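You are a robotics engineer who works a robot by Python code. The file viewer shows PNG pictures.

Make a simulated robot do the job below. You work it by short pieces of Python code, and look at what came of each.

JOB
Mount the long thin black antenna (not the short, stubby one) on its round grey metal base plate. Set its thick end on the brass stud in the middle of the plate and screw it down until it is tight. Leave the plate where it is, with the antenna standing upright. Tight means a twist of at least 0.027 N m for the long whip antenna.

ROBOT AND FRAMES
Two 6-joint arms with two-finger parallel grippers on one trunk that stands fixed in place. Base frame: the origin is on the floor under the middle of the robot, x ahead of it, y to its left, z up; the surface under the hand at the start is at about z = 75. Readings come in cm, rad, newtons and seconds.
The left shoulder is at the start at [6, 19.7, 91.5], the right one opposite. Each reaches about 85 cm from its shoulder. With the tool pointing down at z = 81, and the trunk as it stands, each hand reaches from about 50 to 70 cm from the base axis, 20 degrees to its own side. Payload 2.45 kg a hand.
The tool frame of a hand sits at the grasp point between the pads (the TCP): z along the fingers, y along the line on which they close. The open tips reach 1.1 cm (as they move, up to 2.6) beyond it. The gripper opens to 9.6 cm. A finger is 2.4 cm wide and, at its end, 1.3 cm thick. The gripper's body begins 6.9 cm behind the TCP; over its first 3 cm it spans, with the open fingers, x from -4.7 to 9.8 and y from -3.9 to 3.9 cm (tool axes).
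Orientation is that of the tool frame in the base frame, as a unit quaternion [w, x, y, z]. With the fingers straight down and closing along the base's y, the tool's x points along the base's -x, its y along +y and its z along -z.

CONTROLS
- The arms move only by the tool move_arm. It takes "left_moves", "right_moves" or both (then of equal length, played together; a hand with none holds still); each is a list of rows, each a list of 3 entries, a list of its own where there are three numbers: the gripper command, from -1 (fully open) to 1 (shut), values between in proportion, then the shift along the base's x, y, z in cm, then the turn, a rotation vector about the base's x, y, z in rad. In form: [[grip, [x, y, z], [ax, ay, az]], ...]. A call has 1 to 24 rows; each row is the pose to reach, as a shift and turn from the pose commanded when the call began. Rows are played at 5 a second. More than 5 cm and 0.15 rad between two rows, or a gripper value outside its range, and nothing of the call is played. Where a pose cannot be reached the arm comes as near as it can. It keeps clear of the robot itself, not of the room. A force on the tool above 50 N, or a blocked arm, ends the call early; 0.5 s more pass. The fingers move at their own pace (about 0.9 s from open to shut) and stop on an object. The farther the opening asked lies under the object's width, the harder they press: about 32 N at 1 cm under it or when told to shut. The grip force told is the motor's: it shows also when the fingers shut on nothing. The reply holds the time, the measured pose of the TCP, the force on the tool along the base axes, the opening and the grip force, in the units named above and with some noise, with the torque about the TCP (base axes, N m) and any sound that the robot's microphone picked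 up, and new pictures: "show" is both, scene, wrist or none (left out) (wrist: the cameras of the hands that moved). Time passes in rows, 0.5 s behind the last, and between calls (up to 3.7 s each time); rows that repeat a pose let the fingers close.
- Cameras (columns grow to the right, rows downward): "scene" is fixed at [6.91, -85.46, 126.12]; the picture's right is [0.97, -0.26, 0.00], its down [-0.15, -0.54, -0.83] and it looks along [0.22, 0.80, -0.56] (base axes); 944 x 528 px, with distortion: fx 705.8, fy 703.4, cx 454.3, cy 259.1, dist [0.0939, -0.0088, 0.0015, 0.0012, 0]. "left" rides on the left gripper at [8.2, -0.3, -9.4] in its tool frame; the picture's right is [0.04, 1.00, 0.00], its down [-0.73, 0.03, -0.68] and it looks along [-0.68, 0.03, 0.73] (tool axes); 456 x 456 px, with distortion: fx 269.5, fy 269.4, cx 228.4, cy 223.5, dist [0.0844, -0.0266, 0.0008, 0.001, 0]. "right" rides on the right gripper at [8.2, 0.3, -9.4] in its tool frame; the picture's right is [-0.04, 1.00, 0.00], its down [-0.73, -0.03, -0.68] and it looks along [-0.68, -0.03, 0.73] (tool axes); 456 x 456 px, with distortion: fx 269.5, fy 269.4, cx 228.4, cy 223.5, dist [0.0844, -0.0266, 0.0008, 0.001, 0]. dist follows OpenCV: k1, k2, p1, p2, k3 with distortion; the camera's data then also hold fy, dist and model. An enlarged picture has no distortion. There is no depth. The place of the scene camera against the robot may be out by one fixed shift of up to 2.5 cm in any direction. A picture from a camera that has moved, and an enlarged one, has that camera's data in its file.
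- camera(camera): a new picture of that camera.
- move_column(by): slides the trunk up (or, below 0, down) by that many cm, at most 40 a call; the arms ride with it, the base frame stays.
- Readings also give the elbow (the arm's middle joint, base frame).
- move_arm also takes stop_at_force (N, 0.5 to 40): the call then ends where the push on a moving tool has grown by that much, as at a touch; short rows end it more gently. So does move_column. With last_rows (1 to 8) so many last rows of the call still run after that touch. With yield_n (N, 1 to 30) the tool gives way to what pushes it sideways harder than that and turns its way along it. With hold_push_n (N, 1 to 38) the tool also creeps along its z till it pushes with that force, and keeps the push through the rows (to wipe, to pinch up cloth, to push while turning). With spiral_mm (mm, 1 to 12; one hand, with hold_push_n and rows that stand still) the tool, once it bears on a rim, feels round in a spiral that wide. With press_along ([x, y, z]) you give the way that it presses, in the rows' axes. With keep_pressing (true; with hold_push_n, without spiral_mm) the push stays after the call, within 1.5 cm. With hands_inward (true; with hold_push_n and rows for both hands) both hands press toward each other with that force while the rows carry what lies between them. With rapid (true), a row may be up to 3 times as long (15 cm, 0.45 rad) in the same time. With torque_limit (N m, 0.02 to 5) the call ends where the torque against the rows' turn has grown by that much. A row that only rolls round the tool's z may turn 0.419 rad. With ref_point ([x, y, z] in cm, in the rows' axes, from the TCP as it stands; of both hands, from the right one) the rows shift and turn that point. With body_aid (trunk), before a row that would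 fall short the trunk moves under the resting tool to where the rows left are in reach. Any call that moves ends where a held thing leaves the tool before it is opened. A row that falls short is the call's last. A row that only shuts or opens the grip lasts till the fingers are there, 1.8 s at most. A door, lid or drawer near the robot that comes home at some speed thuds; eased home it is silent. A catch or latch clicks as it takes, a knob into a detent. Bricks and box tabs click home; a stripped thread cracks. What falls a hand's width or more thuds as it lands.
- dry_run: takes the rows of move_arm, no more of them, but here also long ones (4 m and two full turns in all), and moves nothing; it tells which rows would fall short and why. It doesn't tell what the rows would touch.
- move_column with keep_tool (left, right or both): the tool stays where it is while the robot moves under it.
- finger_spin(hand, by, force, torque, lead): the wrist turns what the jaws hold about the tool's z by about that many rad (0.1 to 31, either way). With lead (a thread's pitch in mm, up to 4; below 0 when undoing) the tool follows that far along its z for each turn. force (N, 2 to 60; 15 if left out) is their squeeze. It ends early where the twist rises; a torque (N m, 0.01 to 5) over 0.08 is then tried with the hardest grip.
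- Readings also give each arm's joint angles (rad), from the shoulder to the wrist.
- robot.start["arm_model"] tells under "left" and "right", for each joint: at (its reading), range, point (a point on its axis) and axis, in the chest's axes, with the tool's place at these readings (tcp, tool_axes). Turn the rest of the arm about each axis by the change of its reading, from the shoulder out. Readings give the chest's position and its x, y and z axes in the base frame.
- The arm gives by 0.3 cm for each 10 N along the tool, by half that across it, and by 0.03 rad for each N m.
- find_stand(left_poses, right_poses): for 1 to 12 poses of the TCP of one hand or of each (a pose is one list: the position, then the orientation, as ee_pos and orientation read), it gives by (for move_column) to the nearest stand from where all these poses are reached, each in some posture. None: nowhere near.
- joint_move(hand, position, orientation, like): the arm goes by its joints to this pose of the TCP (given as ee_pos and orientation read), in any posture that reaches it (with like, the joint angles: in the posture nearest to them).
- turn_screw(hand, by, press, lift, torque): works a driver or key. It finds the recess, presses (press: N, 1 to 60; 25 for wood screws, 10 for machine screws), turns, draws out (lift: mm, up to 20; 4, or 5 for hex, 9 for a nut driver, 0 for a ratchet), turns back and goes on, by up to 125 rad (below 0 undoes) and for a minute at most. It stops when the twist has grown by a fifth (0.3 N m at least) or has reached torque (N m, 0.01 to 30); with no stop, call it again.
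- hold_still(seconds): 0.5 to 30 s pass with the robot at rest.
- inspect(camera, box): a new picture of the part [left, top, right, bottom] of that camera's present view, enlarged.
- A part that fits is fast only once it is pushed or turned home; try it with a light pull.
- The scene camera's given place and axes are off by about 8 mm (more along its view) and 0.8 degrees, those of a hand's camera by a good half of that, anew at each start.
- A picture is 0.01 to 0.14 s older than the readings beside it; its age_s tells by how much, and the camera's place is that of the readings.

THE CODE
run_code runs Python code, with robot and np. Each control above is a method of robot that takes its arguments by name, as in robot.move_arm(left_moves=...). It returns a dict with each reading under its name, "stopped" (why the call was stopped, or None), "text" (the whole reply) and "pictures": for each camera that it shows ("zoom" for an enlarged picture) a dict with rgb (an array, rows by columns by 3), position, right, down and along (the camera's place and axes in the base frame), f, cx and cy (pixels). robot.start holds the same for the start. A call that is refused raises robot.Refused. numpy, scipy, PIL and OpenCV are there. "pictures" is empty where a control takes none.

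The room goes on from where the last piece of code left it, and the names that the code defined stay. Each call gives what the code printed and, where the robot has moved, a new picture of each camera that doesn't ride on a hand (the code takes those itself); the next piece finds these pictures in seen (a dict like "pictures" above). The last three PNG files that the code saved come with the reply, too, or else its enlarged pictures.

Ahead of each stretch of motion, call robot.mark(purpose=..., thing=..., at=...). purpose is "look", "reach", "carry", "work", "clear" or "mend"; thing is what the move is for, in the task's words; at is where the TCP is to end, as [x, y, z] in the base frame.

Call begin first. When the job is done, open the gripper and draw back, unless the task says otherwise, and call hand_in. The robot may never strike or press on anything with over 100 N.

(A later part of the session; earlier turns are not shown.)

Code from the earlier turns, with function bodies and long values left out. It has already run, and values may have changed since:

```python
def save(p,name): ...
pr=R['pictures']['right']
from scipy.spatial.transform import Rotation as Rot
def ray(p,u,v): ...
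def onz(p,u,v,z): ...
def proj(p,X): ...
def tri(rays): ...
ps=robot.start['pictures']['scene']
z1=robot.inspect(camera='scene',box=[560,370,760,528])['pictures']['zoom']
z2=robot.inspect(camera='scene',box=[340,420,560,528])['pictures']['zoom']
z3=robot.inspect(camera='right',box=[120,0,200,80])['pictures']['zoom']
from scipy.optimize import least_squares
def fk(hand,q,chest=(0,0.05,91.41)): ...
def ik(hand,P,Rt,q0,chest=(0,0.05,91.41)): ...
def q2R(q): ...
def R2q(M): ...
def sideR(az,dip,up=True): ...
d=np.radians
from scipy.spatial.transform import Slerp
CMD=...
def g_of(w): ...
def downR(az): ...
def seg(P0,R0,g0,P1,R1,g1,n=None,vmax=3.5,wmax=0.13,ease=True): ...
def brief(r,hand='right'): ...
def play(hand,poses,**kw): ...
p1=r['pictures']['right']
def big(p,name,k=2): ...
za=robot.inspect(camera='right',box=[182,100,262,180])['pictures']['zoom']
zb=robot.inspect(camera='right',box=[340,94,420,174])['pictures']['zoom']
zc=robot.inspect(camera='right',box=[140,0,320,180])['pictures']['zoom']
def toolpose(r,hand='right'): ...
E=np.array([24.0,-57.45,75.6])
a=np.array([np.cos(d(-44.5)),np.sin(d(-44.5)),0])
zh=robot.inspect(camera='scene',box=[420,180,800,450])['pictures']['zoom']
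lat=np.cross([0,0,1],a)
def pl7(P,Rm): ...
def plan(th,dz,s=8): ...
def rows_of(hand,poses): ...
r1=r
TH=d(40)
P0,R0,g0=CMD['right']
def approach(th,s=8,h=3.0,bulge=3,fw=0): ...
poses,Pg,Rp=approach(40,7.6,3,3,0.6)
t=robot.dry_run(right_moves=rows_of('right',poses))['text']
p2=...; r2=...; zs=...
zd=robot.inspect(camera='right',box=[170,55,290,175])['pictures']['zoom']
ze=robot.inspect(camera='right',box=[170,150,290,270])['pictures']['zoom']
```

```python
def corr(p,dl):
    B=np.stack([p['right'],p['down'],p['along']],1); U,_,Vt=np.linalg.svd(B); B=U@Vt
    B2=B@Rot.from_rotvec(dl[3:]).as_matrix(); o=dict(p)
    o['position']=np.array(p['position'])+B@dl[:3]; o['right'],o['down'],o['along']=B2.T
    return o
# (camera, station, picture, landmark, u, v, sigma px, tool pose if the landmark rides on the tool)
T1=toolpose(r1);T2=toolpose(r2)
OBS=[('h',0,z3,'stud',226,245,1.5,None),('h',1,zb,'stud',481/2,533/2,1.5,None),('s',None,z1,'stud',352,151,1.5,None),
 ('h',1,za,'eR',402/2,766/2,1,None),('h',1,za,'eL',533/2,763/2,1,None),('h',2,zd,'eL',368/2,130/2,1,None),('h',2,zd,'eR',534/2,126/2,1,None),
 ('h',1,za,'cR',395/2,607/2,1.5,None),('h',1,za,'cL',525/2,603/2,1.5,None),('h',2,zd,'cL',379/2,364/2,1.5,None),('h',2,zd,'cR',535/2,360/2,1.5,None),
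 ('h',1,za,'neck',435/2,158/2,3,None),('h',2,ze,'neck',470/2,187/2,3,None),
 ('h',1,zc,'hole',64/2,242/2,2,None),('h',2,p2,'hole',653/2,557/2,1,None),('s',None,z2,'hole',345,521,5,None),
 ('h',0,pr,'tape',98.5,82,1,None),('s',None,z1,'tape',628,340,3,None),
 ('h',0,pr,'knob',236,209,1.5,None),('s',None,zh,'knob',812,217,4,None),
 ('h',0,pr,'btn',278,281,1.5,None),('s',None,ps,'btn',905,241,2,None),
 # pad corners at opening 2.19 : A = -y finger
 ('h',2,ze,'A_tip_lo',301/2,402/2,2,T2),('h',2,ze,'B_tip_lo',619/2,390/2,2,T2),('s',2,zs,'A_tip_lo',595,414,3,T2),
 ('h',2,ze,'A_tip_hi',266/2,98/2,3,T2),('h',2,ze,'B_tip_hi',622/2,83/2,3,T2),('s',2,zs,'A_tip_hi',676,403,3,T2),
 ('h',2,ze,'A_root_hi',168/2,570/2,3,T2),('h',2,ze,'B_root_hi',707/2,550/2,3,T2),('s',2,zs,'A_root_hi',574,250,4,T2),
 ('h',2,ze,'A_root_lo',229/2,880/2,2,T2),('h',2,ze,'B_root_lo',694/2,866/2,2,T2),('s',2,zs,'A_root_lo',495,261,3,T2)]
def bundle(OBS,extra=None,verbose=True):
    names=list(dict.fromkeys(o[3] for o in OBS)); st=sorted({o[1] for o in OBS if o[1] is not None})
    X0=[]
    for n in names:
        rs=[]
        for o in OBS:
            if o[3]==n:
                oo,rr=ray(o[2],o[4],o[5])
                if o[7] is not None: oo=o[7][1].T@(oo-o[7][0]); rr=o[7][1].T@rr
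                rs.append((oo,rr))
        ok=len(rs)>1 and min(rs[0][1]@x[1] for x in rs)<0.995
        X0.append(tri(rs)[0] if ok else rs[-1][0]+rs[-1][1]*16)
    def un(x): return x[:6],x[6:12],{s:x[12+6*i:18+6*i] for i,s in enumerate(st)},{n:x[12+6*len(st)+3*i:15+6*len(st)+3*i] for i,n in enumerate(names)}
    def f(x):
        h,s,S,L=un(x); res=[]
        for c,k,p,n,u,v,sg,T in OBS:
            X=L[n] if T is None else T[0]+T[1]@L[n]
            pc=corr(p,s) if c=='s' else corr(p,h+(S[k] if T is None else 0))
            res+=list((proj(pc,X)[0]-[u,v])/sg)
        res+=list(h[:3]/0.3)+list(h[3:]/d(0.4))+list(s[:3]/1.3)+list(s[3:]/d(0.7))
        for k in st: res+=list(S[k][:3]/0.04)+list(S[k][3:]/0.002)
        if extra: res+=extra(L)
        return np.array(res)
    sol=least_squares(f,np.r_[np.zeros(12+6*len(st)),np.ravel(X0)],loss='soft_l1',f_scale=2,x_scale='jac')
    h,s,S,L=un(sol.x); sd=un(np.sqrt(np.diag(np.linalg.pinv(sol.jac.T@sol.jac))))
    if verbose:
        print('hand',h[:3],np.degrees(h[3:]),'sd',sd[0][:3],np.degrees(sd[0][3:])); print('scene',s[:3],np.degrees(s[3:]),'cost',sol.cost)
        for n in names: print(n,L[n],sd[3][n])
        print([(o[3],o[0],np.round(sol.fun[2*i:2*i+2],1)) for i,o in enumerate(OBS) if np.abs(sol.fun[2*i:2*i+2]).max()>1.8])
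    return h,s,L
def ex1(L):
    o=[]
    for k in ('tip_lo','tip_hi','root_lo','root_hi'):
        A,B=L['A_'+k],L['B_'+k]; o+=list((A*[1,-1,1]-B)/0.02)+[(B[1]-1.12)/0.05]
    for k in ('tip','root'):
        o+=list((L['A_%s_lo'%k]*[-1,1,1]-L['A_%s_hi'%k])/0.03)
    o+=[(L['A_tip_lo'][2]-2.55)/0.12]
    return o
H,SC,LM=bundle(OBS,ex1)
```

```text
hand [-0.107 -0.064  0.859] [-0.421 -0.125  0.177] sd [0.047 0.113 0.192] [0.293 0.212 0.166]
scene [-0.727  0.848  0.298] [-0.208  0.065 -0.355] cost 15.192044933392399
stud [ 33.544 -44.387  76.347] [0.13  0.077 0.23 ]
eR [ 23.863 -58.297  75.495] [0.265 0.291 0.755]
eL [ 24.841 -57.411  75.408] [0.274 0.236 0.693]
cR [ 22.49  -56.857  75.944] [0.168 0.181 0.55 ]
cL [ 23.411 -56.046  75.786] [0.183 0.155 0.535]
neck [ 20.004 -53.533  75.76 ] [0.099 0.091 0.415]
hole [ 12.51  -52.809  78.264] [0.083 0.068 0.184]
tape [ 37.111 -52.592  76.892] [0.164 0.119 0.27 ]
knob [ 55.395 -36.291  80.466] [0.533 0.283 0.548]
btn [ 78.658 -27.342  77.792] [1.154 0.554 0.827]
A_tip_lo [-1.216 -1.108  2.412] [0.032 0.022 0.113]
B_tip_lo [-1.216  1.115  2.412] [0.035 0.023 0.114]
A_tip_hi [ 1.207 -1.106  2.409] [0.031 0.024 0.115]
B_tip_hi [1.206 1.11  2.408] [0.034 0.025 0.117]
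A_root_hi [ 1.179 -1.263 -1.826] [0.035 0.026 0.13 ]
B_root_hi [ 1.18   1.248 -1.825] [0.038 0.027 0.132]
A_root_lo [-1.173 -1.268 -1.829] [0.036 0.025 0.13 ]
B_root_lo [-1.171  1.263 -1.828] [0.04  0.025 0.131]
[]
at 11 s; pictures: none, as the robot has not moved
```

```python
c2=corr(p2,H); A1=onz(c2,474/2,745/2,75.7); A2=onz(corr(zd,H),451/2,128/2,75.7); print(A1,A2,np.degrees(np.arctan2(*(A2-A1)[1::-1])))
az0=np.arctan2(*(A2-A1)[1::-1]); a=np.array([np.cos(az0),np.sin(az0),0]); lat=np.cross([0,0,1],a); E=A2.copy()
Rp=sideR(az0,np.pi/2-TH,up=True); Pg=E-7.6*a-2*Rp[:,2]+0.8*Rp[:,0]; Pg[2]=77.45; print(Pg)
g=CMD['right'][2]; Pa=Pg.copy(); Pa[2]=78.4
poses=seg(*CMD['right'],Pa,Rp,g,n=5,ease=False)+seg(Pa,Rp,g,Pg,Rp,g,n=10,ease=False)
t=robot.dry_run(right_moves=rows_of('right',poses))['text']; print(t)
if t.startswith('every') and abs(np.degrees(az0)+44.5)<2:
    robot.mark(purpose='reach',thing='long thin black antenna',at=[float(Pg[0]),float(Pg[1]),77.8])
    r=play('right',poses,show='wrist',stop_at_force=3); brief(r); r3=r
    p3=r['pictures']['right']; big(p3,'r3.png')
```

```text
[ 11.377 -44.839  75.7  ] [ 24.301 -57.782  75.7  ] -45.041868239606096
[ 18.456 -51.928  77.45 ]
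every row is in reach
stopped: stopped in row 13 (right hand): the force on the tool changed by as much as was asked; the commanded pose now lies on the row's line, as far along as the tool got t 14.0
  ee_pos [18.55, -51.77, 77.75]
  orientation [0.128, 0.868, -0.359, 0.318]
  wrist_force [-0.8, 0.0, 0.3]
  ft_torque [-0.01, 0.03, 0.01]
  grip_width 2.19
  grip_force 0.0
  joint angles [1.412, -0.496, 0.0, 2.447, 0.953, 0.438, 1.689]
  elbow [4.07, -18.34, 110.88]
  chest [0.08, -0.02, 77.41]
  right joints allow a turn about the tool's z of [1.222, -4.712]
  stopped in row 13 (right hand) the force on the tool changed by as much as was asked; the commanded pose now lies on the row's line, as far along as the tool got
at 14 s; pictures: scene, r3.png
```

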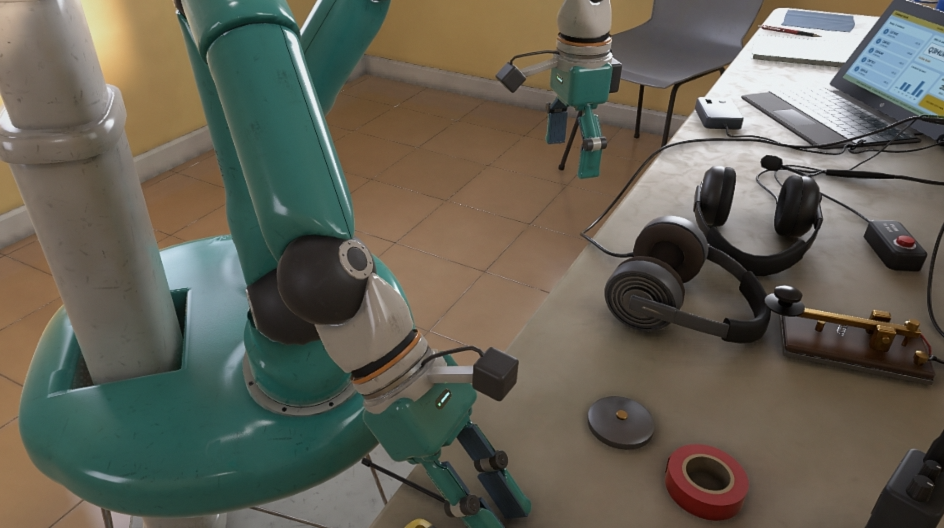

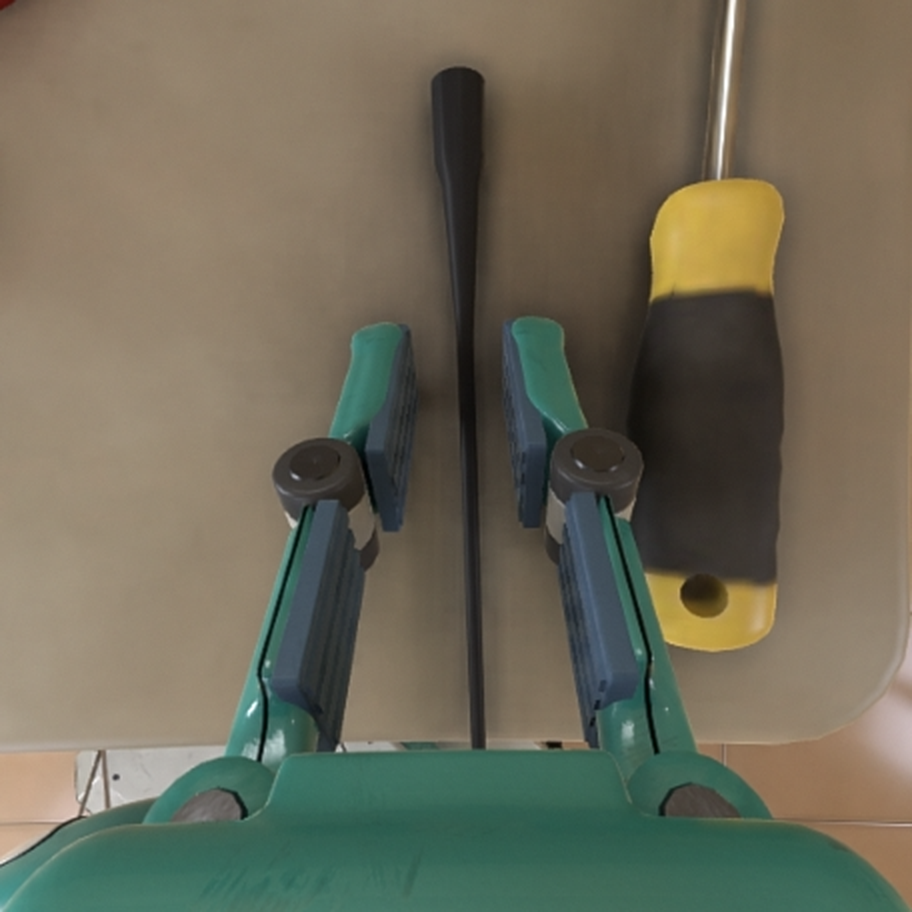

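```python
zg=robot.inspect(camera='right',box=[185,20,275,110])['pictures']['zoom']; big(zg,'zg.png')
Pc=Pg.copy(); Pc[2]=77.75; CMD['right']=[Pc,Rp,g]
robot.mark(purpose='reach',thing='long thin black antenna',at=[float(x) for x in Pc])
Pn=Pc-0.08*lat+[0,0,0.02]
r=play('right',[(Pn,Rp,1.0)]*4,show='wrist'); brief(r); r4=r
p4=r['pictures']['right']; big(p4,'r4.png')
zs4=robot.inspect(camera='scene',box=[340,410,560,528])['pictures']['zoom']; save(zs4,'zs.png')
```

```text
stopped: None t 15.3
  ee_pos [18.54, -51.71, 77.87]
  orientation [0.128, 0.868, -0.359, 0.318]
  wrist_force [-0.4, -0.3, -0.5]
  ft_torque [-0.02, -0.02, -0.03]
  grip_width 1.29
  grip_force 31.7
  joint angles [1.417, -0.497, 0.0, 2.449, 0.956, 0.442, 1.682]
  elbow [4.07, -18.34, 110.88]
  chest [0.08, -0.02, 77.41]
  right joints allow a turn about the tool's z of [1.222, -4.712]
at 15 s; pictures: scene, zg.png, r4.png, zs.png
```

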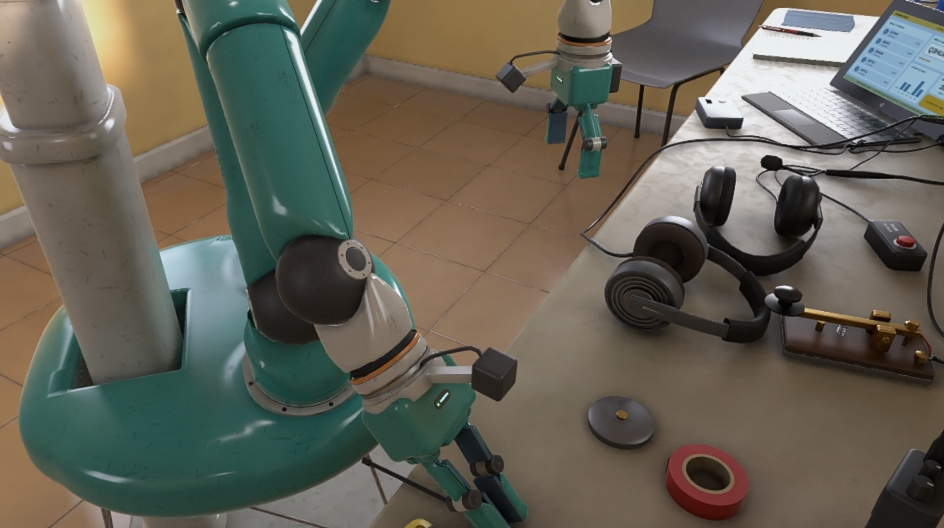

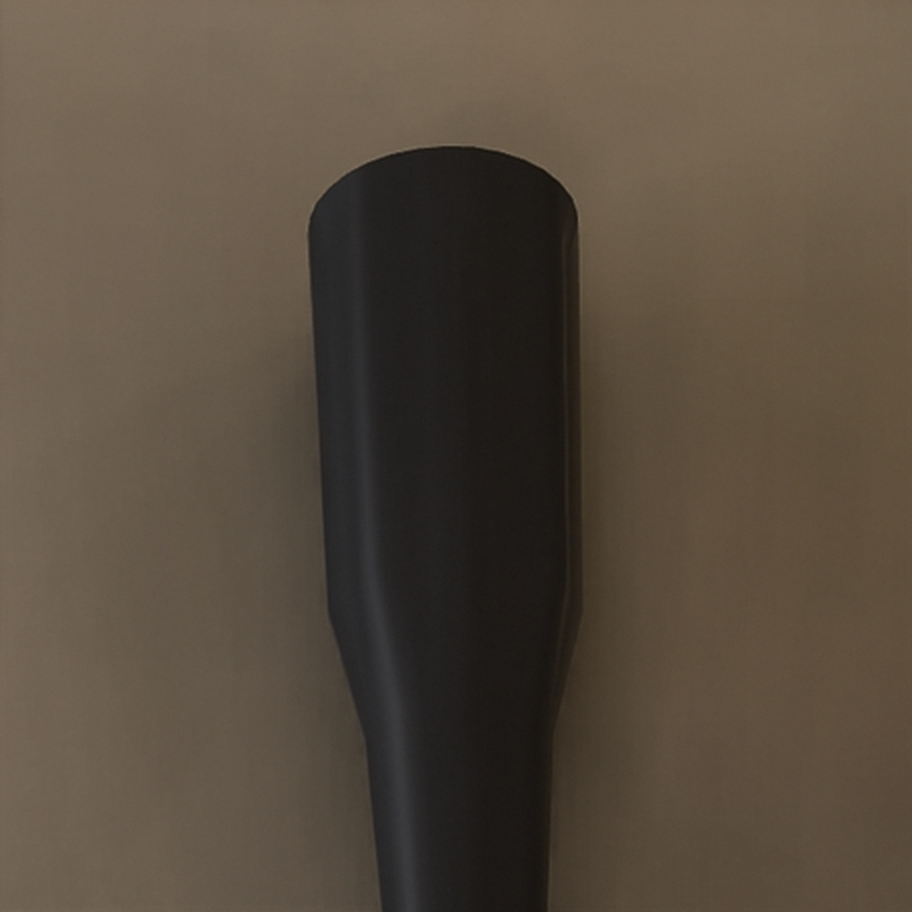

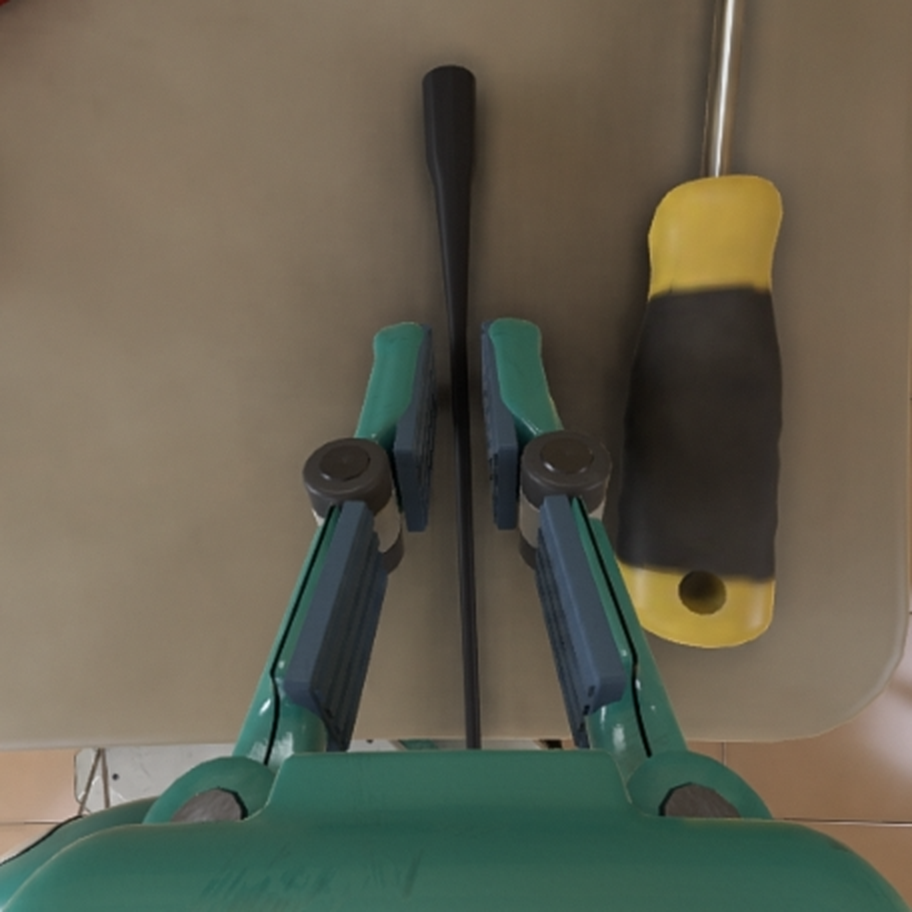

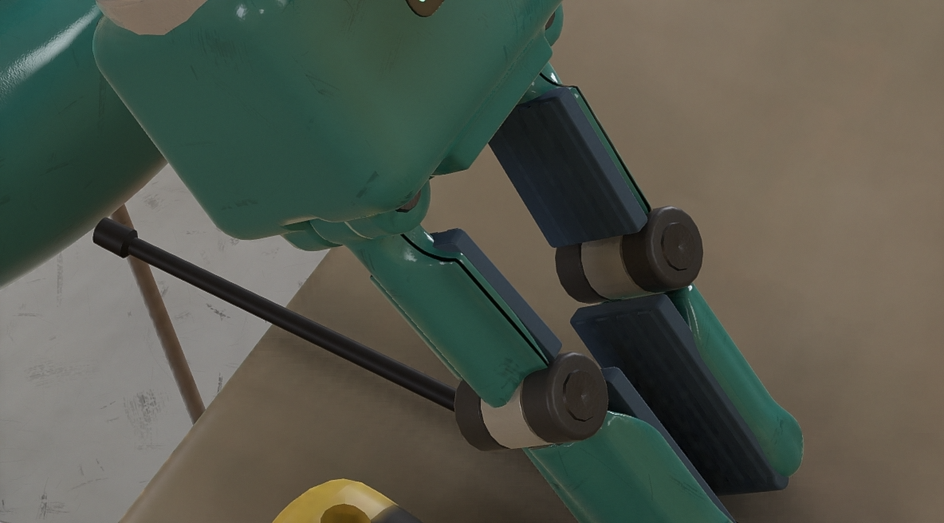

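```python
zg4=robot.inspect(camera='right',box=[185,20,275,110])['pictures']['zoom']; big(zg4,'zg.png')
ze4=robot.inspect(camera='right',box=[170,150,290,270])['pictures']['zoom']; big(ze4,'ze.png')
OBS+=[('h',3,zg,'eL',308/2,232/2,1.5,None),('h',3,zg,'eR',578/2,224/2,1.5,None),('h',3,zg,'cL',328/2,615/2,1.5,None),('h',3,zg,'cR',583/2,608/2,1.5,None),('h',3,p3,'hole',703.5/2,595/2,1,None)]
def ex2(L): return ex1(L)+[(L[k][2]-L['neck'][2])/0.03 for k in('eL','eR','cL','cR')]+[(L['neck'][2]-75.68)/0.1]
H,SC,LM=bundle(OBS,ex2)
print('tip',onz(corr(z2,SC),102,234,LM['neck'][2]),onz(corr(zs4,SC),103,232,LM['neck'][2]))
```

```text
hand [-0.104 -0.16   0.849] [-0.643 -0.135  0.213] sd [0.046 0.098 0.16 ] [0.264 0.205 0.163]
scene [-0.705  0.931  0.162] [-0.138  0.067 -0.373] cost 18.57474050940699
stud [ 33.615 -44.384  76.292] [0.124 0.066 0.201]
eR [ 23.809 -58.199  75.698] [0.062 0.07  0.101]
eL [ 24.746 -57.299  75.696] [0.067 0.064 0.1  ]
cR [ 22.567 -56.913  75.703] [0.056 0.061 0.1  ]
cL [ 23.455 -56.055  75.701] [0.059 0.055 0.1  ]
neck [ 20.038 -53.531  75.699] [0.057 0.056 0.096]
hole [ 12.526 -52.799  78.145] [0.075 0.06  0.14 ]
tape [ 37.19  -52.609  76.829] [0.161 0.11  0.247]
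knob [ 55.497 -36.294  80.464] [0.524 0.281 0.524]
btn [ 78.786 -27.339  77.844] [1.122 0.555 0.792]
A_tip_lo [-1.222 -1.112  2.481] [0.031 0.022 0.092]
B_tip_lo [-1.222  1.119  2.481] [0.034 0.022 0.093]
A_tip_hi [ 1.215 -1.109  2.479] [0.03  0.023 0.095]
B_tip_hi [1.214 1.113 2.479] [0.033 0.024 0.096]
A_root_hi [ 1.191 -1.27  -1.755] [0.034 0.025 0.105]
B_root_hi [ 1.192  1.256 -1.754] [0.037 0.026 0.106]
A_root_lo [-1.184 -1.276 -1.759] [0.036 0.024 0.104]
B_root_lo [-1.182  1.271 -1.757] [0.039 0.024 0.106]
[]
tip [  9.551 -43.243  75.699] [  9.579 -43.195  75.699]
at 15 s; pictures: zg.png, ze.png
```

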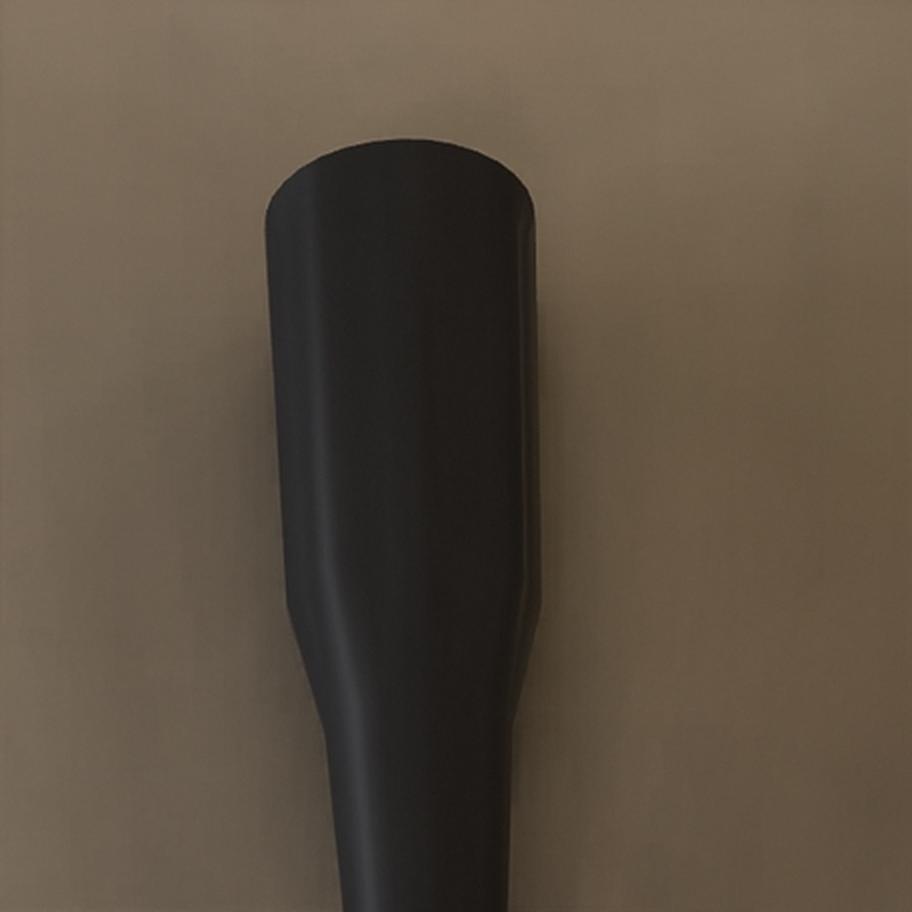

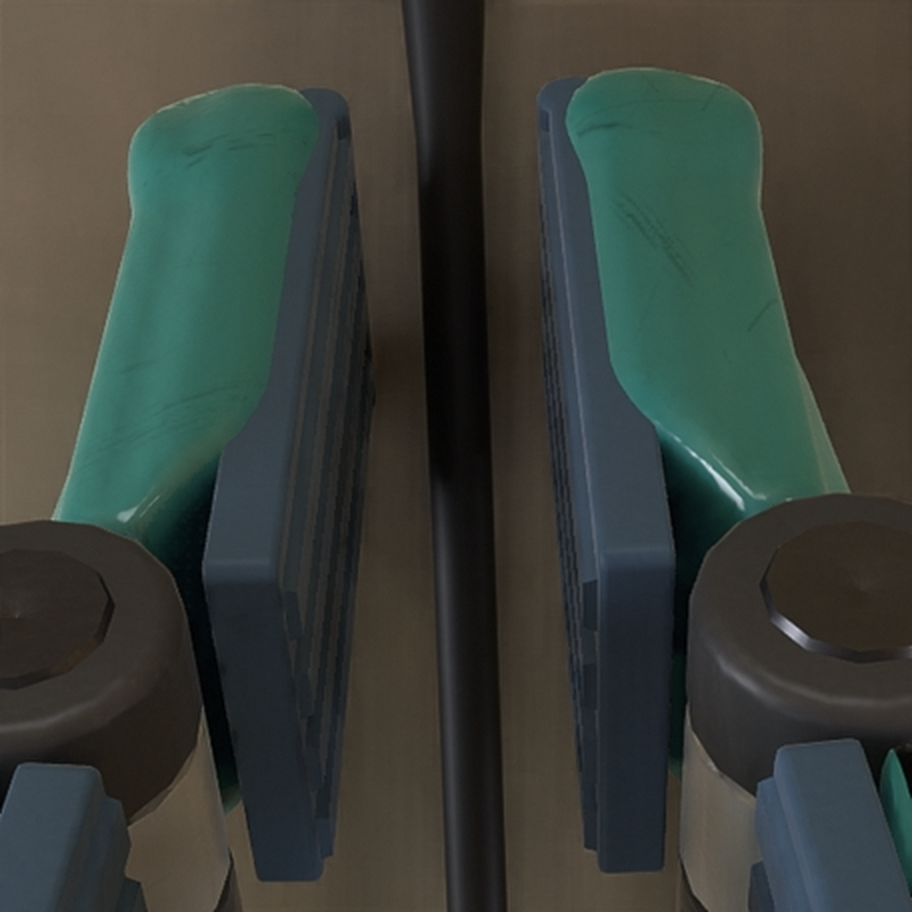

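```python
T4=toolpose(r4)
Eb=onz(corr(zg4,H),400/2,220/2,75.7); Et=onz(corr(zs4,SC),103,232,75.7); Em=onz(corr(p4,H),473/2,745/2,75.7)
b_t=T4[1].T@(Eb-T4[0]); u_t=T4[1].T@(Em-Eb); u_t/=np.linalg.norm(u_t); print(b_t,u_t,T4[1].T@(Et-T4[0]),np.linalg.norm(Et-Eb))
STUD=LM['stud'].copy()
def upR(az):
    Rs=sideR(d(az),TH,up=False); v=Rs@u_t; c=np.cross(v,[0,0,1.])
    return Rot.from_rotvec(c/np.linalg.norm(c)*np.arcsin(np.linalg.norm(c))).as_matrix()@Rs
def upP(az,B): return np.array(B)-upR(az)@b_t
AZ=78; Rh=upR(AZ); Ph=upP(AZ,STUD+[0,0,1.0])
P0,R0,_=CMD['right']; rv=Rot.from_matrix(Rh@R0.T).as_rotvec(); print(np.linalg.norm(rv),Ph)
B0=P0+R0@b_t; B1=STUD+[0,0,1.0]
poses=[]; N=20; q=r4['right_joint angles']; ch=(0.08,-0.02,77.41)
for i in range(1,N+1):
    t=i/N; u=t-0.5*np.sin(2*np.pi*t)/(2*np.pi)
    w=np.clip((t-0.08)/0.87,0,1); w=w-0.35*np.sin(2*np.pi*w)/(2*np.pi)
    c1=B0+[0,0,5.5]+1.0*a; c2_=B1+[0,0,2.5]
    B=(1-u)**3*B0+3*u*(1-u)**2*c1+3*u*u*(1-u)*c2_+u**3*B1
    Rt=Rot.from_rotvec(rv*w).as_matrix()@R0; P=B-Rt@b_t; poses.append((P,Rt,1.0))
    q,e=ik('right',P,Rt,q,ch); print(i,B,P,'cam',P+Rt@[9,0,-10],q,round(e,2))
print(robot.dry_run(right_moves=rows_of('right',poses))['text'])
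```

```text
[4.892 0.054 6.955] [-0.765  0.    -0.644] [-10.85    0.289  -6.301] 20.581382773181403
1.7989370214515408 [ 33.219 -46.518  85.514]
1 [ 24.237 -57.863  75.993] [ 18.468 -52.01   78.176] cam [ 18.798 -52.34   91.622] [ 1.412 -0.498  0.     2.437  0.928  0.438  1.715] 0.0
2 [ 24.347 -57.829  76.408] [ 18.662 -51.962  78.767] cam [ 19.078 -52.609  92.199] [ 1.383 -0.506  0.     2.409  0.794  0.447  1.881] 0.0
3 [ 24.516 -57.711  76.853] [ 19.052 -51.832  79.664] cam [ 19.675 -53.298  93.023] [ 1.32  -0.507  0.     2.348  0.536  0.488  2.209] 0.0
4 [ 24.772 -57.468  77.333] [ 19.558 -51.615  80.631] cam [ 20.376 -53.974  93.851] [ 1.251 -0.502  0.     2.28   0.322  0.562  2.498] 0.0
5 [ 25.146 -57.048  77.834] [ 20.225 -51.272  81.672] cam [ 21.224 -54.633  94.661] [ 1.173 -0.486  0.     2.204  0.158  0.664  2.746] 0.0
6 [ 25.667 -56.397  78.325] [ 21.089 -50.771  82.764] cam [ 22.243 -55.26   95.394] [ 1.089 -0.458  0.     2.119  0.042  0.789  2.958] 0.0
7 [ 26.349 -55.482  78.766] [ 22.168 -50.103  83.856] cam [ 23.429 -55.832  95.963] [ 1.078 -0.419  0.     2.028  0.071  0.927  3.002] 0.97
8 [ 27.185 -54.302  79.118] [ 23.449 -49.289  84.883] cam [ 24.741 -56.333  96.272] [ 1.094 -0.372  0.     1.941  0.139  1.063  3.002] 2.44
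9 [ 28.14  -52.903  79.347] [ 24.883 -48.389  85.775] cam [ 26.105 -56.755  96.241] [ 1.113 -0.321  0.     1.868  0.21   1.187  3.002] 4.12
10 [ 29.156 -51.376  79.439] [ 26.387 -47.487  86.476] cam [ 27.425 -57.104  95.827] [ 1.134 -0.27   0.     1.813  0.28   1.292  3.002] 5.94
11 [ 30.161 -49.838  79.398] [ 27.864 -46.677  86.951] cam [ 28.602 -57.4    95.042] [ 1.153 -0.22   0.     1.779  0.348  1.375  3.002] 7.78
12 [ 31.083 -48.405  79.244] [ 29.219 -46.036  87.195] cam [ 29.559 -57.666  93.95 ] [ 1.17  -0.173  0.     1.764  0.411  1.437  3.002] 9.53
13 [ 31.867 -47.173  79.009] [ 30.379 -45.613  87.235] cam [ 30.255 -57.927  92.652] [ 1.186 -0.127  0.     1.761  0.469  1.483  3.002] 11.1
14 [ 32.485 -46.194  78.729] [ 31.307 -45.414  87.115] cam [ 30.69  -58.197  91.262] [ 1.2   -0.084  0.     1.765  0.519  1.517  3.002] 12.45
15 [ 32.936 -45.474  78.437] [ 32.005 -45.414  86.89 ] cam [ 30.897 -58.484  89.881] [ 1.214 -0.043  0.     1.772  0.563  1.543  3.002] 13.56
16 [ 33.242 -44.985  78.158] [ 32.501 -45.568  86.609] cam [ 30.926 -58.783  88.579] [ 1.227 -0.005  0.     1.779  0.599  1.565  3.002] 14.47
17 [ 33.433 -44.677  77.904] [ 32.837 -45.829  86.308] cam [ 30.831 -59.088  87.386] [1.24  0.029 0.    1.785 0.629 1.585 3.002] 15.22
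18 [ 33.543 -44.5    77.68 ] [ 33.058 -46.16   86.006] cam [ 30.651 -59.393  86.293] [1.252 0.061 0.    1.789 0.654 1.603 3.002] 15.87
19 [ 33.598 -44.411  77.48 ] [ 33.202 -46.545  85.702] cam [ 30.406 -59.697  85.258] [1.265 0.092 0.    1.792 0.677 1.621 3.002] 16.45
20 [ 33.615 -44.384  77.292] [ 33.219 -46.518  85.514] cam [ 30.423 -59.67   85.07 ] [1.264 0.094 0.    1.795 0.678 1.616 3.002] 16.4
right hand would fall short: row 7, 8, 9, 10, 11, 12, 13, 14, 15, 16, 17, 18, 19, 20 (row 7: joint 6 at its end (1 is at the shoulder); short by 1.2 cm and 0.07 rad; another posture of the arm reaches the last pose; with body_aid the robot looks for a place from which the rows are in reach)
at 15 s; pictures: scene
```

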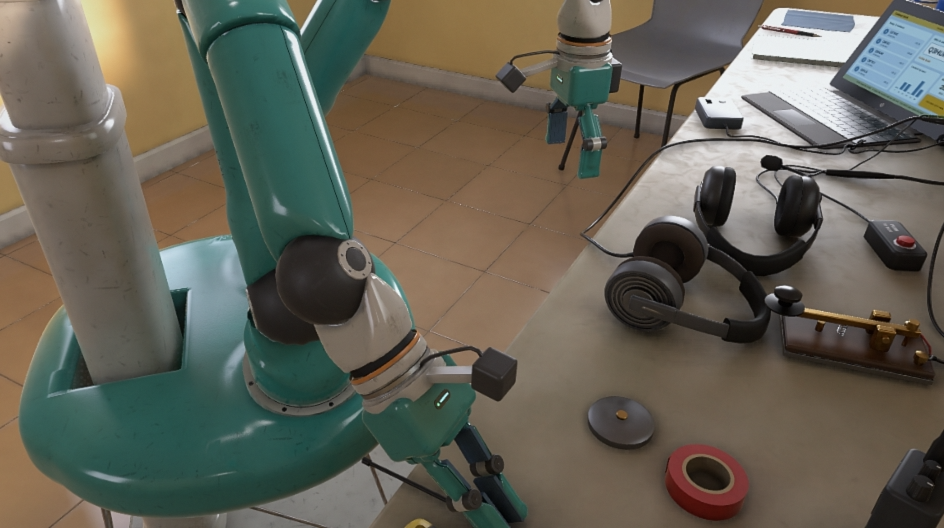

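```python
qa,_=ik('right',P0,R0,r4['right_joint angles'],ch); qb,e=ik('right',Ph,Rh,[0.95,0.25,0,1.3,0.43,1.9,-2.27],ch); print(qb,e)
ws=np.linspace(0,1,400); Rs_=[fk('right',qa+(qb-qa)*np.array([w,w,0,w,1-(1-w)**3,w,w**1.25]),ch)[1] for w in ws]
Rs_=Rot.from_matrix(Rs_); arc=np.r_[0,np.cumsum((Rs_[1:]*Rs_[:-1].inv()).magnitude())]; print(arc[-1]); sl=Slerp(arc/arc[-1],Rs_)
N=38; sp=np.minimum(1,np.minimum(np.arange(N)/5,(N-1-np.arange(N))/3.5)); W=np.cumsum(sp)/sp.sum(); print(arc[-1]/sp.sum())
poses=[]; q=qa
for i in range(N):
    t=(i+1)/N; u=t-0.2*np.sin(2*np.pi*t)/(2*np.pi)
    c1=P0+[0,0,11]+4*a; c2_=Ph+[0,0,3]
    P=(1-u)**3*P0+3*u*(1-u)**2*c1+3*u*u*(1-u)*c2_+u**3*Ph
    Rt=sl(min(1,W[i])).as_matrix() if i<N-1 else Rh; poses.append((P,Rt,1.0))
    q,e=ik('right',P,Rt,q,ch); print(i,'P',P.round(1),'base',(P+Rt@b_t).round(1),'tip',(P+Rt@(b_t+20.7*u_t)).round(1),'cam',(P+Rt@[9,0,-10]).round(1),q.round(2),round(e,2))
print(robot.dry_run(right_moves=rows_of('right',poses[:20]))['text'])
print(robot.dry_run(right_moves=rows_of('right',poses[1::2]))['text'])
```

```text
[ 0.95   0.269  0.     1.272  0.448  1.903 -2.26 ] 1.6059675606598873e-14
5.036581435353579
0.1539566377618998
0 P [ 18.6 -52.1  78.5] base [ 24.4 -58.   76.3] tip [  9.7 -43.4  76.3] cam [ 18.9 -52.5  91.9] [ 1.4  -0.5   0.    2.43  0.9   0.44  1.75] 0.0
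1 P [ 18.8 -52.3  79.1] base [ 24.7 -58.   76.9] tip [  9.7 -43.8  77. ] cam [ 19.2 -52.6  92.5] [ 1.4  -0.5   0.    2.4   0.85  0.47  1.77] 0.0
2 P [ 19.  -52.4  79.7] base [ 25.3 -57.7  77.5] tip [  9.4 -44.5  77.7] cam [ 19.7 -52.5  93.2] [ 1.41 -0.5   0.    2.37  0.82  0.52  1.75] 0.0
3 P [ 19.3 -52.5  80.4] base [ 25.9 -57.3  78. ] tip [  9.  -45.4  78.4] cam [ 20.3 -52.3  93.8] [ 1.42 -0.49  0.    2.33  0.79  0.58  1.69] 0.0
4 P [ 19.6 -52.5  81. ] base [ 26.7 -56.6  78.5] tip [  8.5 -46.8  79.2] cam [ 21.  -51.9  94.3] [ 1.43 -0.47  0.    2.28  0.77  0.66  1.6 ] 0.0
5 P [ 19.9 -52.6  81.5] base [ 27.4 -55.7  79. ] tip [  8.  -48.6  80.1] cam [ 21.7 -51.3  94.8] [ 1.44 -0.45  0.    2.23  0.74  0.74  1.49] 0.0
6 P [ 20.3 -52.6  82.1] base [ 28.1 -54.7  79.4] tip [  7.9 -50.4  80.9] cam [ 22.2 -50.5  95.3] [ 1.45 -0.43  0.    2.18  0.71  0.81  1.37] 0.0
7 P [ 20.7 -52.5  82.7] base [ 28.6 -53.6  79.7] tip [  8.1 -52.2  81.8] cam [ 22.6 -49.7  95.7] [ 1.44 -0.41  0.    2.13  0.69  0.88  1.26] 0.0
8 P [ 21.1 -52.5  83.2] base [ 29.  -52.5  80.1] tip [  8.6 -54.   82.7] cam [ 22.9 -48.8  96. ] [ 1.43 -0.38  0.    2.08  0.66  0.94  1.15] 0.0
9 P [ 21.6 -52.4  83.7] base [ 29.4 -51.4  80.4] tip [  9.4 -55.8  83.6] cam [ 23.  -47.9  96.3] [ 1.42 -0.36  0.    2.04  0.63  1.    1.04] 0.0
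10 P [ 22.1 -52.3  84.2] base [ 29.6 -50.3  80.7] tip [ 10.5 -57.4  84.4] cam [ 23.  -47.1  96.6] [ 1.4  -0.34  0.    1.99  0.61  1.05  0.93] 0.0
11 P [ 22.6 -52.1  84.7] base [ 29.7 -49.3  81. ] tip [ 11.9 -58.9  85.3] cam [ 22.9 -46.3  96.8] [ 1.38 -0.32  0.    1.95  0.59  1.1   0.82] 0.0
12 P [ 23.1 -52.   85.1] base [ 29.8 -48.3  81.3] tip [ 13.5 -60.1  86.1] cam [ 22.6 -45.5  96.9] [ 1.36 -0.29  0.    1.9   0.56  1.15  0.71] 0.0
13 P [ 23.7 -51.7  85.5] base [ 29.8 -47.3  81.5] tip [ 15.4 -61.2  86.9] cam [ 22.2 -45.   97. ] [ 1.33 -0.27  0.    1.86  0.55  1.2   0.6 ] 0.0
14 P [ 24.3 -51.5  85.8] base [ 29.7 -46.4  81.6] tip [ 17.5 -62.   87.7] cam [ 21.7 -44.5  97. ] [ 1.31 -0.25  0.    1.82  0.53  1.24  0.49] 0.0
15 P [ 25.  -51.2  86.2] base [ 29.6 -45.6  81.8] tip [ 19.7 -62.5  88.4] cam [ 21.2 -44.2  97. ] [ 1.28 -0.23  0.    1.78  0.51  1.28  0.38] 0.0
16 P [ 25.6 -50.9  86.5] base [ 29.4 -44.9  81.9] tip [ 22.  -62.8  89.2] cam [ 20.6 -44.1  96.9] [ 1.25 -0.2   0.    1.75  0.5   1.32  0.26] 0.0
17 P [ 26.2 -50.6  86.7] base [ 29.3 -44.3  81.9] tip [ 24.3 -62.7  89.9] cam [ 20.  -44.1  96.7] [ 1.22 -0.18  0.    1.72  0.49  1.36  0.14] 0.0
18 P [ 26.9 -50.3  86.9] base [ 29.1 -43.8  81.9] tip [ 26.6 -62.4  90.6] cam [ 19.5 -44.4  96.5] [ 1.2  -0.16  0.    1.68  0.48  1.4   0.02] 0.0
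19 P [ 27.5 -50.   87. ] base [ 29.  -43.4  81.9] tip [ 28.8 -61.9  91.2] cam [ 19.  -44.8  96.1] [ 1.17 -0.13  0.    1.65  0.47  1.43 -0.1 ] 0.0
20 P [ 28.1 -49.7  87.2] base [ 28.8 -43.1  81.8] tip [ 31.  -61.1  91.9] cam [ 18.6 -45.5  95.7] [ 1.15 -0.11  0.    1.62  0.47  1.46 -0.23] 0.0
21 P [ 28.7 -49.3  87.2] base [ 28.8 -42.9  81.6] tip [ 32.9 -60.   92.5] cam [ 18.3 -46.2  95.2] [ 1.12 -0.08  0.    1.59  0.46  1.5  -0.35] 0.0
22 P [ 29.3 -49.   87.3] base [ 28.7 -42.9  81.4] tip [ 34.7 -58.8  93.2] cam [ 18.1 -47.2  94.6] [ 1.1  -0.06  0.    1.57  0.46  1.53 -0.48] 0.0
23 P [ 29.8 -48.7  87.3] base [ 28.7 -42.9  81.2] tip [ 36.2 -57.5  93.8] cam [ 18.1 -48.2  94. ] [ 1.08 -0.03  0.    1.54  0.46  1.56 -0.61] 0.0
24 P [ 30.3 -48.4  87.3] base [ 28.8 -43.   80.9] tip [ 37.4 -56.   94.5] cam [ 18.3 -49.3  93.3] [ 1.07 -0.01  0.    1.52  0.46  1.59 -0.74] 0.0
25 P [ 30.8 -48.1  87.2] base [ 29.  -43.1  80.6] tip [ 38.3 -54.5  95.1] cam [ 18.6 -50.6  92.5] [ 1.05  0.02  0.    1.49  0.46  1.62 -0.88] 0.0
26 P [ 31.2 -47.8  87.1] base [ 29.2 -43.3  80.3] tip [ 39.  -53.   95.7] cam [ 19.2 -51.8  91.7] [ 1.03  0.04  0.    1.47  0.46  1.65 -1.02] 0.0
27 P [ 31.6 -47.6  87.1] base [ 29.5 -43.5  79.9] tip [ 39.3 -51.5  96.3] cam [ 19.9 -53.1  90.9] [ 1.02  0.07  0.    1.44  0.46  1.68 -1.15] 0.0
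28 P [ 31.9 -47.4  86.9] base [ 29.8 -43.7  79.6] tip [ 39.4 -50.   96.8] cam [ 20.8 -54.3  90.1] [ 1.01  0.1   0.    1.42  0.46  1.71 -1.29] 0.0
29 P [ 32.2 -47.2  86.8] base [ 30.3 -43.9  79.2] tip [ 39.1 -48.7  97.3] cam [ 21.8 -55.4  89.2] [ 1.    0.12  0.    1.4   0.46  1.74 -1.43] 0.0
30 P [ 32.4 -47.   86.7] base [ 30.8 -44.1  78.9] tip [ 38.6 -47.5  97.7] cam [ 23.  -56.5  88.4] [ 0.99  0.15  0.    1.37  0.46  1.77 -1.58] 0.0
31 P [ 32.6 -46.9  86.5] base [ 31.3 -44.3  78.6] tip [ 37.9 -46.4  98.1] cam [ 24.4 -57.5  87.7] [ 0.98  0.17  0.    1.35  0.46  1.8  -1.72] 0.0
32 P [ 32.8 -46.8  86.4] base [ 31.9 -44.4  78.3] tip [ 36.9 -45.6  98.3] cam [ 25.9 -58.3  87. ] [ 0.97  0.2   0.    1.33  0.46  1.83 -1.86] 0.0
33 P [ 33.  -46.7  86.2] base [ 32.5 -44.5  78. ] tip [ 35.8 -45.   98.4] cam [ 27.5 -59.   86.4] [ 0.96  0.22  0.    1.3   0.45  1.86 -2.01] 0.0
34 P [ 33.1 -46.6  86.1] base [ 33.  -44.5  77.8] tip [ 34.7 -44.6  98.5] cam [ 28.9 -59.4  85.9] [ 0.96  0.25  0.    1.28  0.45  1.89 -2.13] 0.0
35 P [ 33.2 -46.6  85.9] base [ 33.4 -44.4  77.6] tip [ 34.  -44.5  98.3] cam [ 29.9 -59.6  85.5] [ 0.95  0.26  0.    1.27  0.45  1.9  -2.21] 0.0
36 P [ 33.2 -46.5  85.7] base [ 33.6 -44.4  77.5] tip [ 33.6 -44.4  98.2] cam [ 30.4 -59.7  85.3] [ 0.95  0.27  0.    1.27  0.45  1.91 -2.26] 0.0
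37 P [ 33.2 -46.5  85.5] base [ 33.6 -44.4  77.3] tip [ 33.6 -44.4  98. ] cam [ 30.4 -59.7  85.1] [ 0.95  0.27  0.    1.27  0.45  1.9  -2.26] 0.0
every row is in reach
every row is in reach
at 15 s; pictures: scene
```

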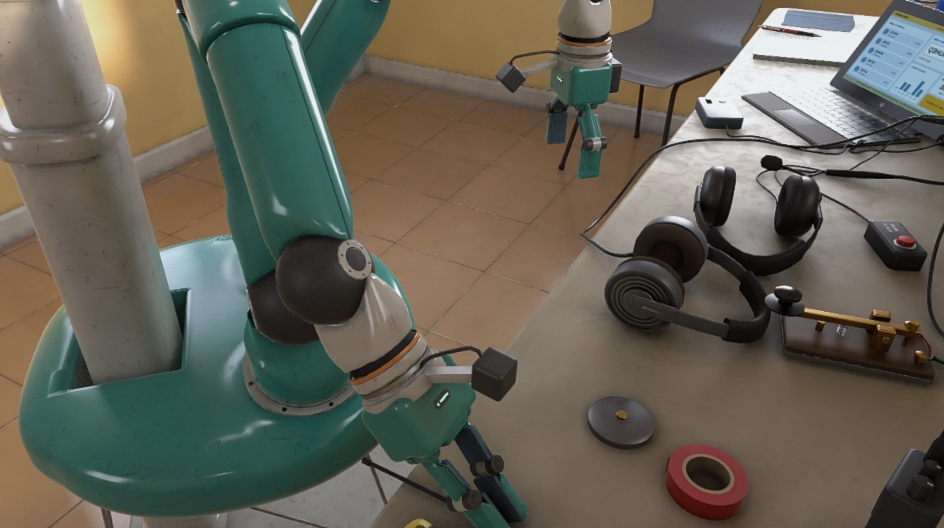

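```python
N=44; sp=np.clip(np.minimum((np.arange(N)-1)/5,(N-1-np.arange(N))/3.5),0,1); W=np.cumsum(sp)/sp.sum(); print(arc[-1]/sp.sum())
carry=[]
for i in range(N):
    t=(i+1)/N; u=t-0.2*np.sin(2*np.pi*t)/(2*np.pi)
    c1=P0+[0,0,12]+4*a; c2_=Ph+[0,0,3]
    P=(1-u)**3*P0+3*u*(1-u)**2*c1+3*u*u*(1-u)*c2_+u**3*Ph
    carry.append((P,sl(min(1,W[i])).as_matrix() if i<N-1 else Rh,1.0))
t=robot.dry_run(right_moves=rows_of('right',carry[:23]))['text']; print(t)
if t.startswith('every'):
    robot.mark(purpose='carry',thing='long thin black antenna',at=[float(x) for x in Ph])
    r=play('right',carry[:23],show='wrist'); brief(r); r5=r
    p5=r['pictures']['right']; big(p5,'r5.png')
    zg5=robot.inspect(camera='right',box=[185,20,275,110])['pictures']['zoom']; big(zg5,'zg.png')
```

```text
0.13354571987679947
every row is in reach
stopped: None t 20.5
  ee_pos [27.5, -49.82, 87.49]
  orientation [0.119, 0.565, 0.769, 0.273]
  wrist_force [0.2, 0.0, 0.1]
  ft_torque [0.0, -0.01, 0.03]
  grip_width 1.29
  grip_force 32.2
  joint angles [1.162, -0.15, 0.0, 1.653, 0.466, 1.421, -0.009]
  elbow [5.61, -29.97, 109.81]
  chest [0.09, -0.03, 77.41]
  right joints allow a turn about the tool's z of [2.967, -2.967]
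at 21 s; pictures: scene, r5.png, zg.png
```

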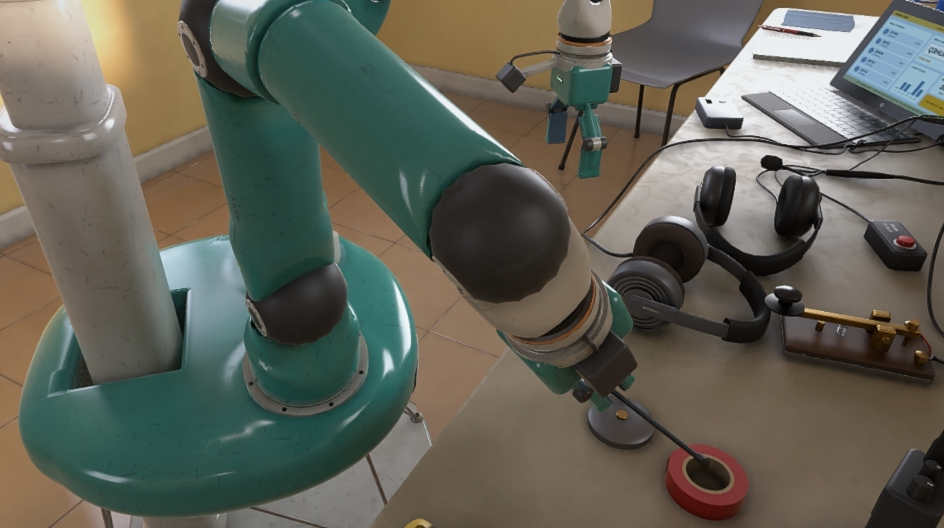

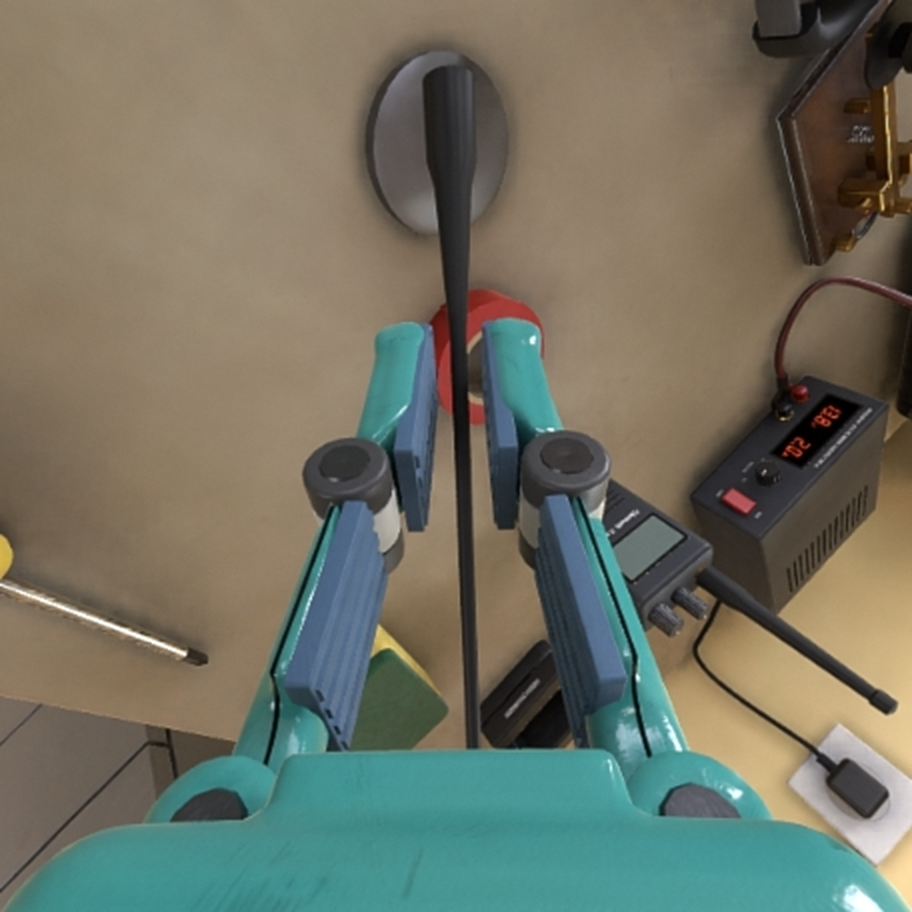

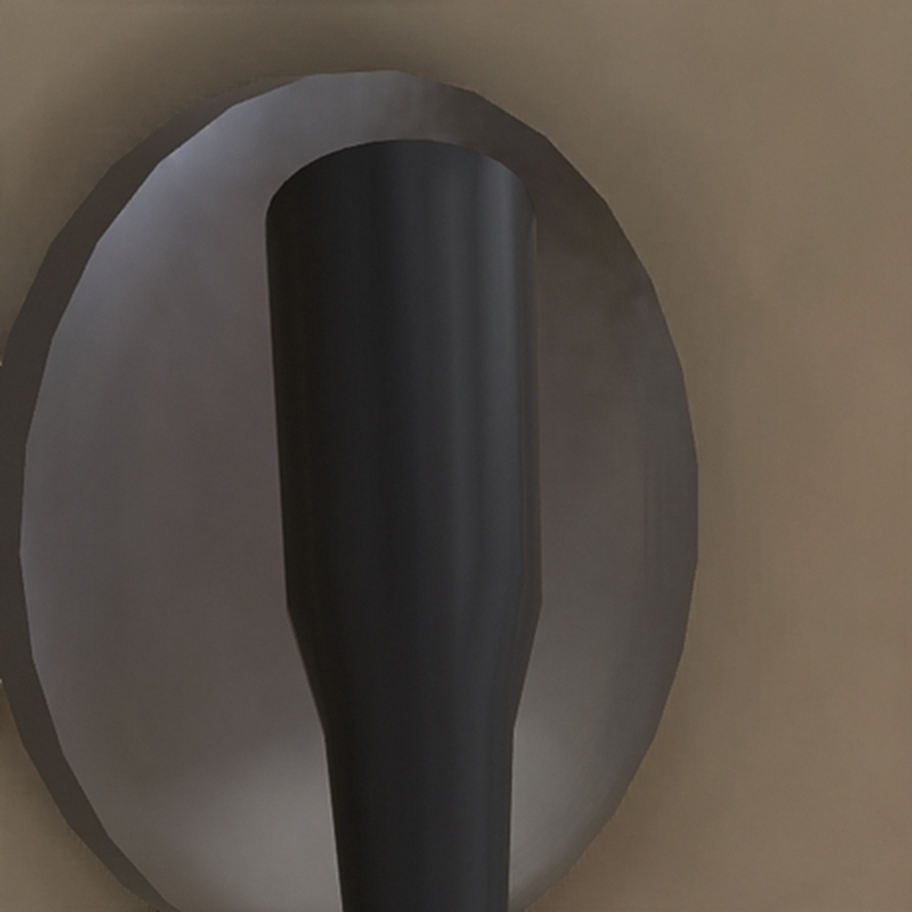

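```python
zp5=robot.inspect(camera='right',box=[165,15,275,125])['pictures']['zoom']
t=robot.dry_run(right_moves=rows_of('right',carry[23:]))['text']; print(t)
if t.startswith('every'):
    robot.mark(purpose='carry',thing='long thin black antenna',at=[float(x) for x in Ph])
    r=play('right',carry[23:],show='wrist'); brief(r); r6=r; print(Ph,np.array(R2q(Rh)))
    p6=r['pictures']['right']; big(p6,'r6.png')
    zg6=robot.inspect(camera='right',box=[180,0,270,90])['pictures']['zoom']; big(zg6,'zg.png')
    zs6=robot.inspect(camera='scene',box=[545,365,703,455])['pictures']['zoom']; save(zs6,'zs.png')
```

```text
every row is in reach
stopped: None t 25.0
  ee_pos [33.53, -46.37, 85.73]
  orientation [0.328, -0.571, 0.705, 0.264]
  wrist_force [-0.2, 0.6, -0.9]
  ft_torque [0.01, 0.03, 0.02]
  grip_width 1.29
  grip_force 31.8
  joint angles [0.941, 0.267, 0.0, 1.264, 0.454, 1.906, -2.25]
  elbow [13.35, -39.82, 103.7]
  chest [0.1, -0.02, 77.41]
  right joints allow a turn about the tool's z of [5.236, -0.698]
[ 33.219 -46.518  85.514] [ 0.328 -0.571  0.705  0.266]
at 25 s; pictures: scene, r6.png, zg.png, zs.png
```

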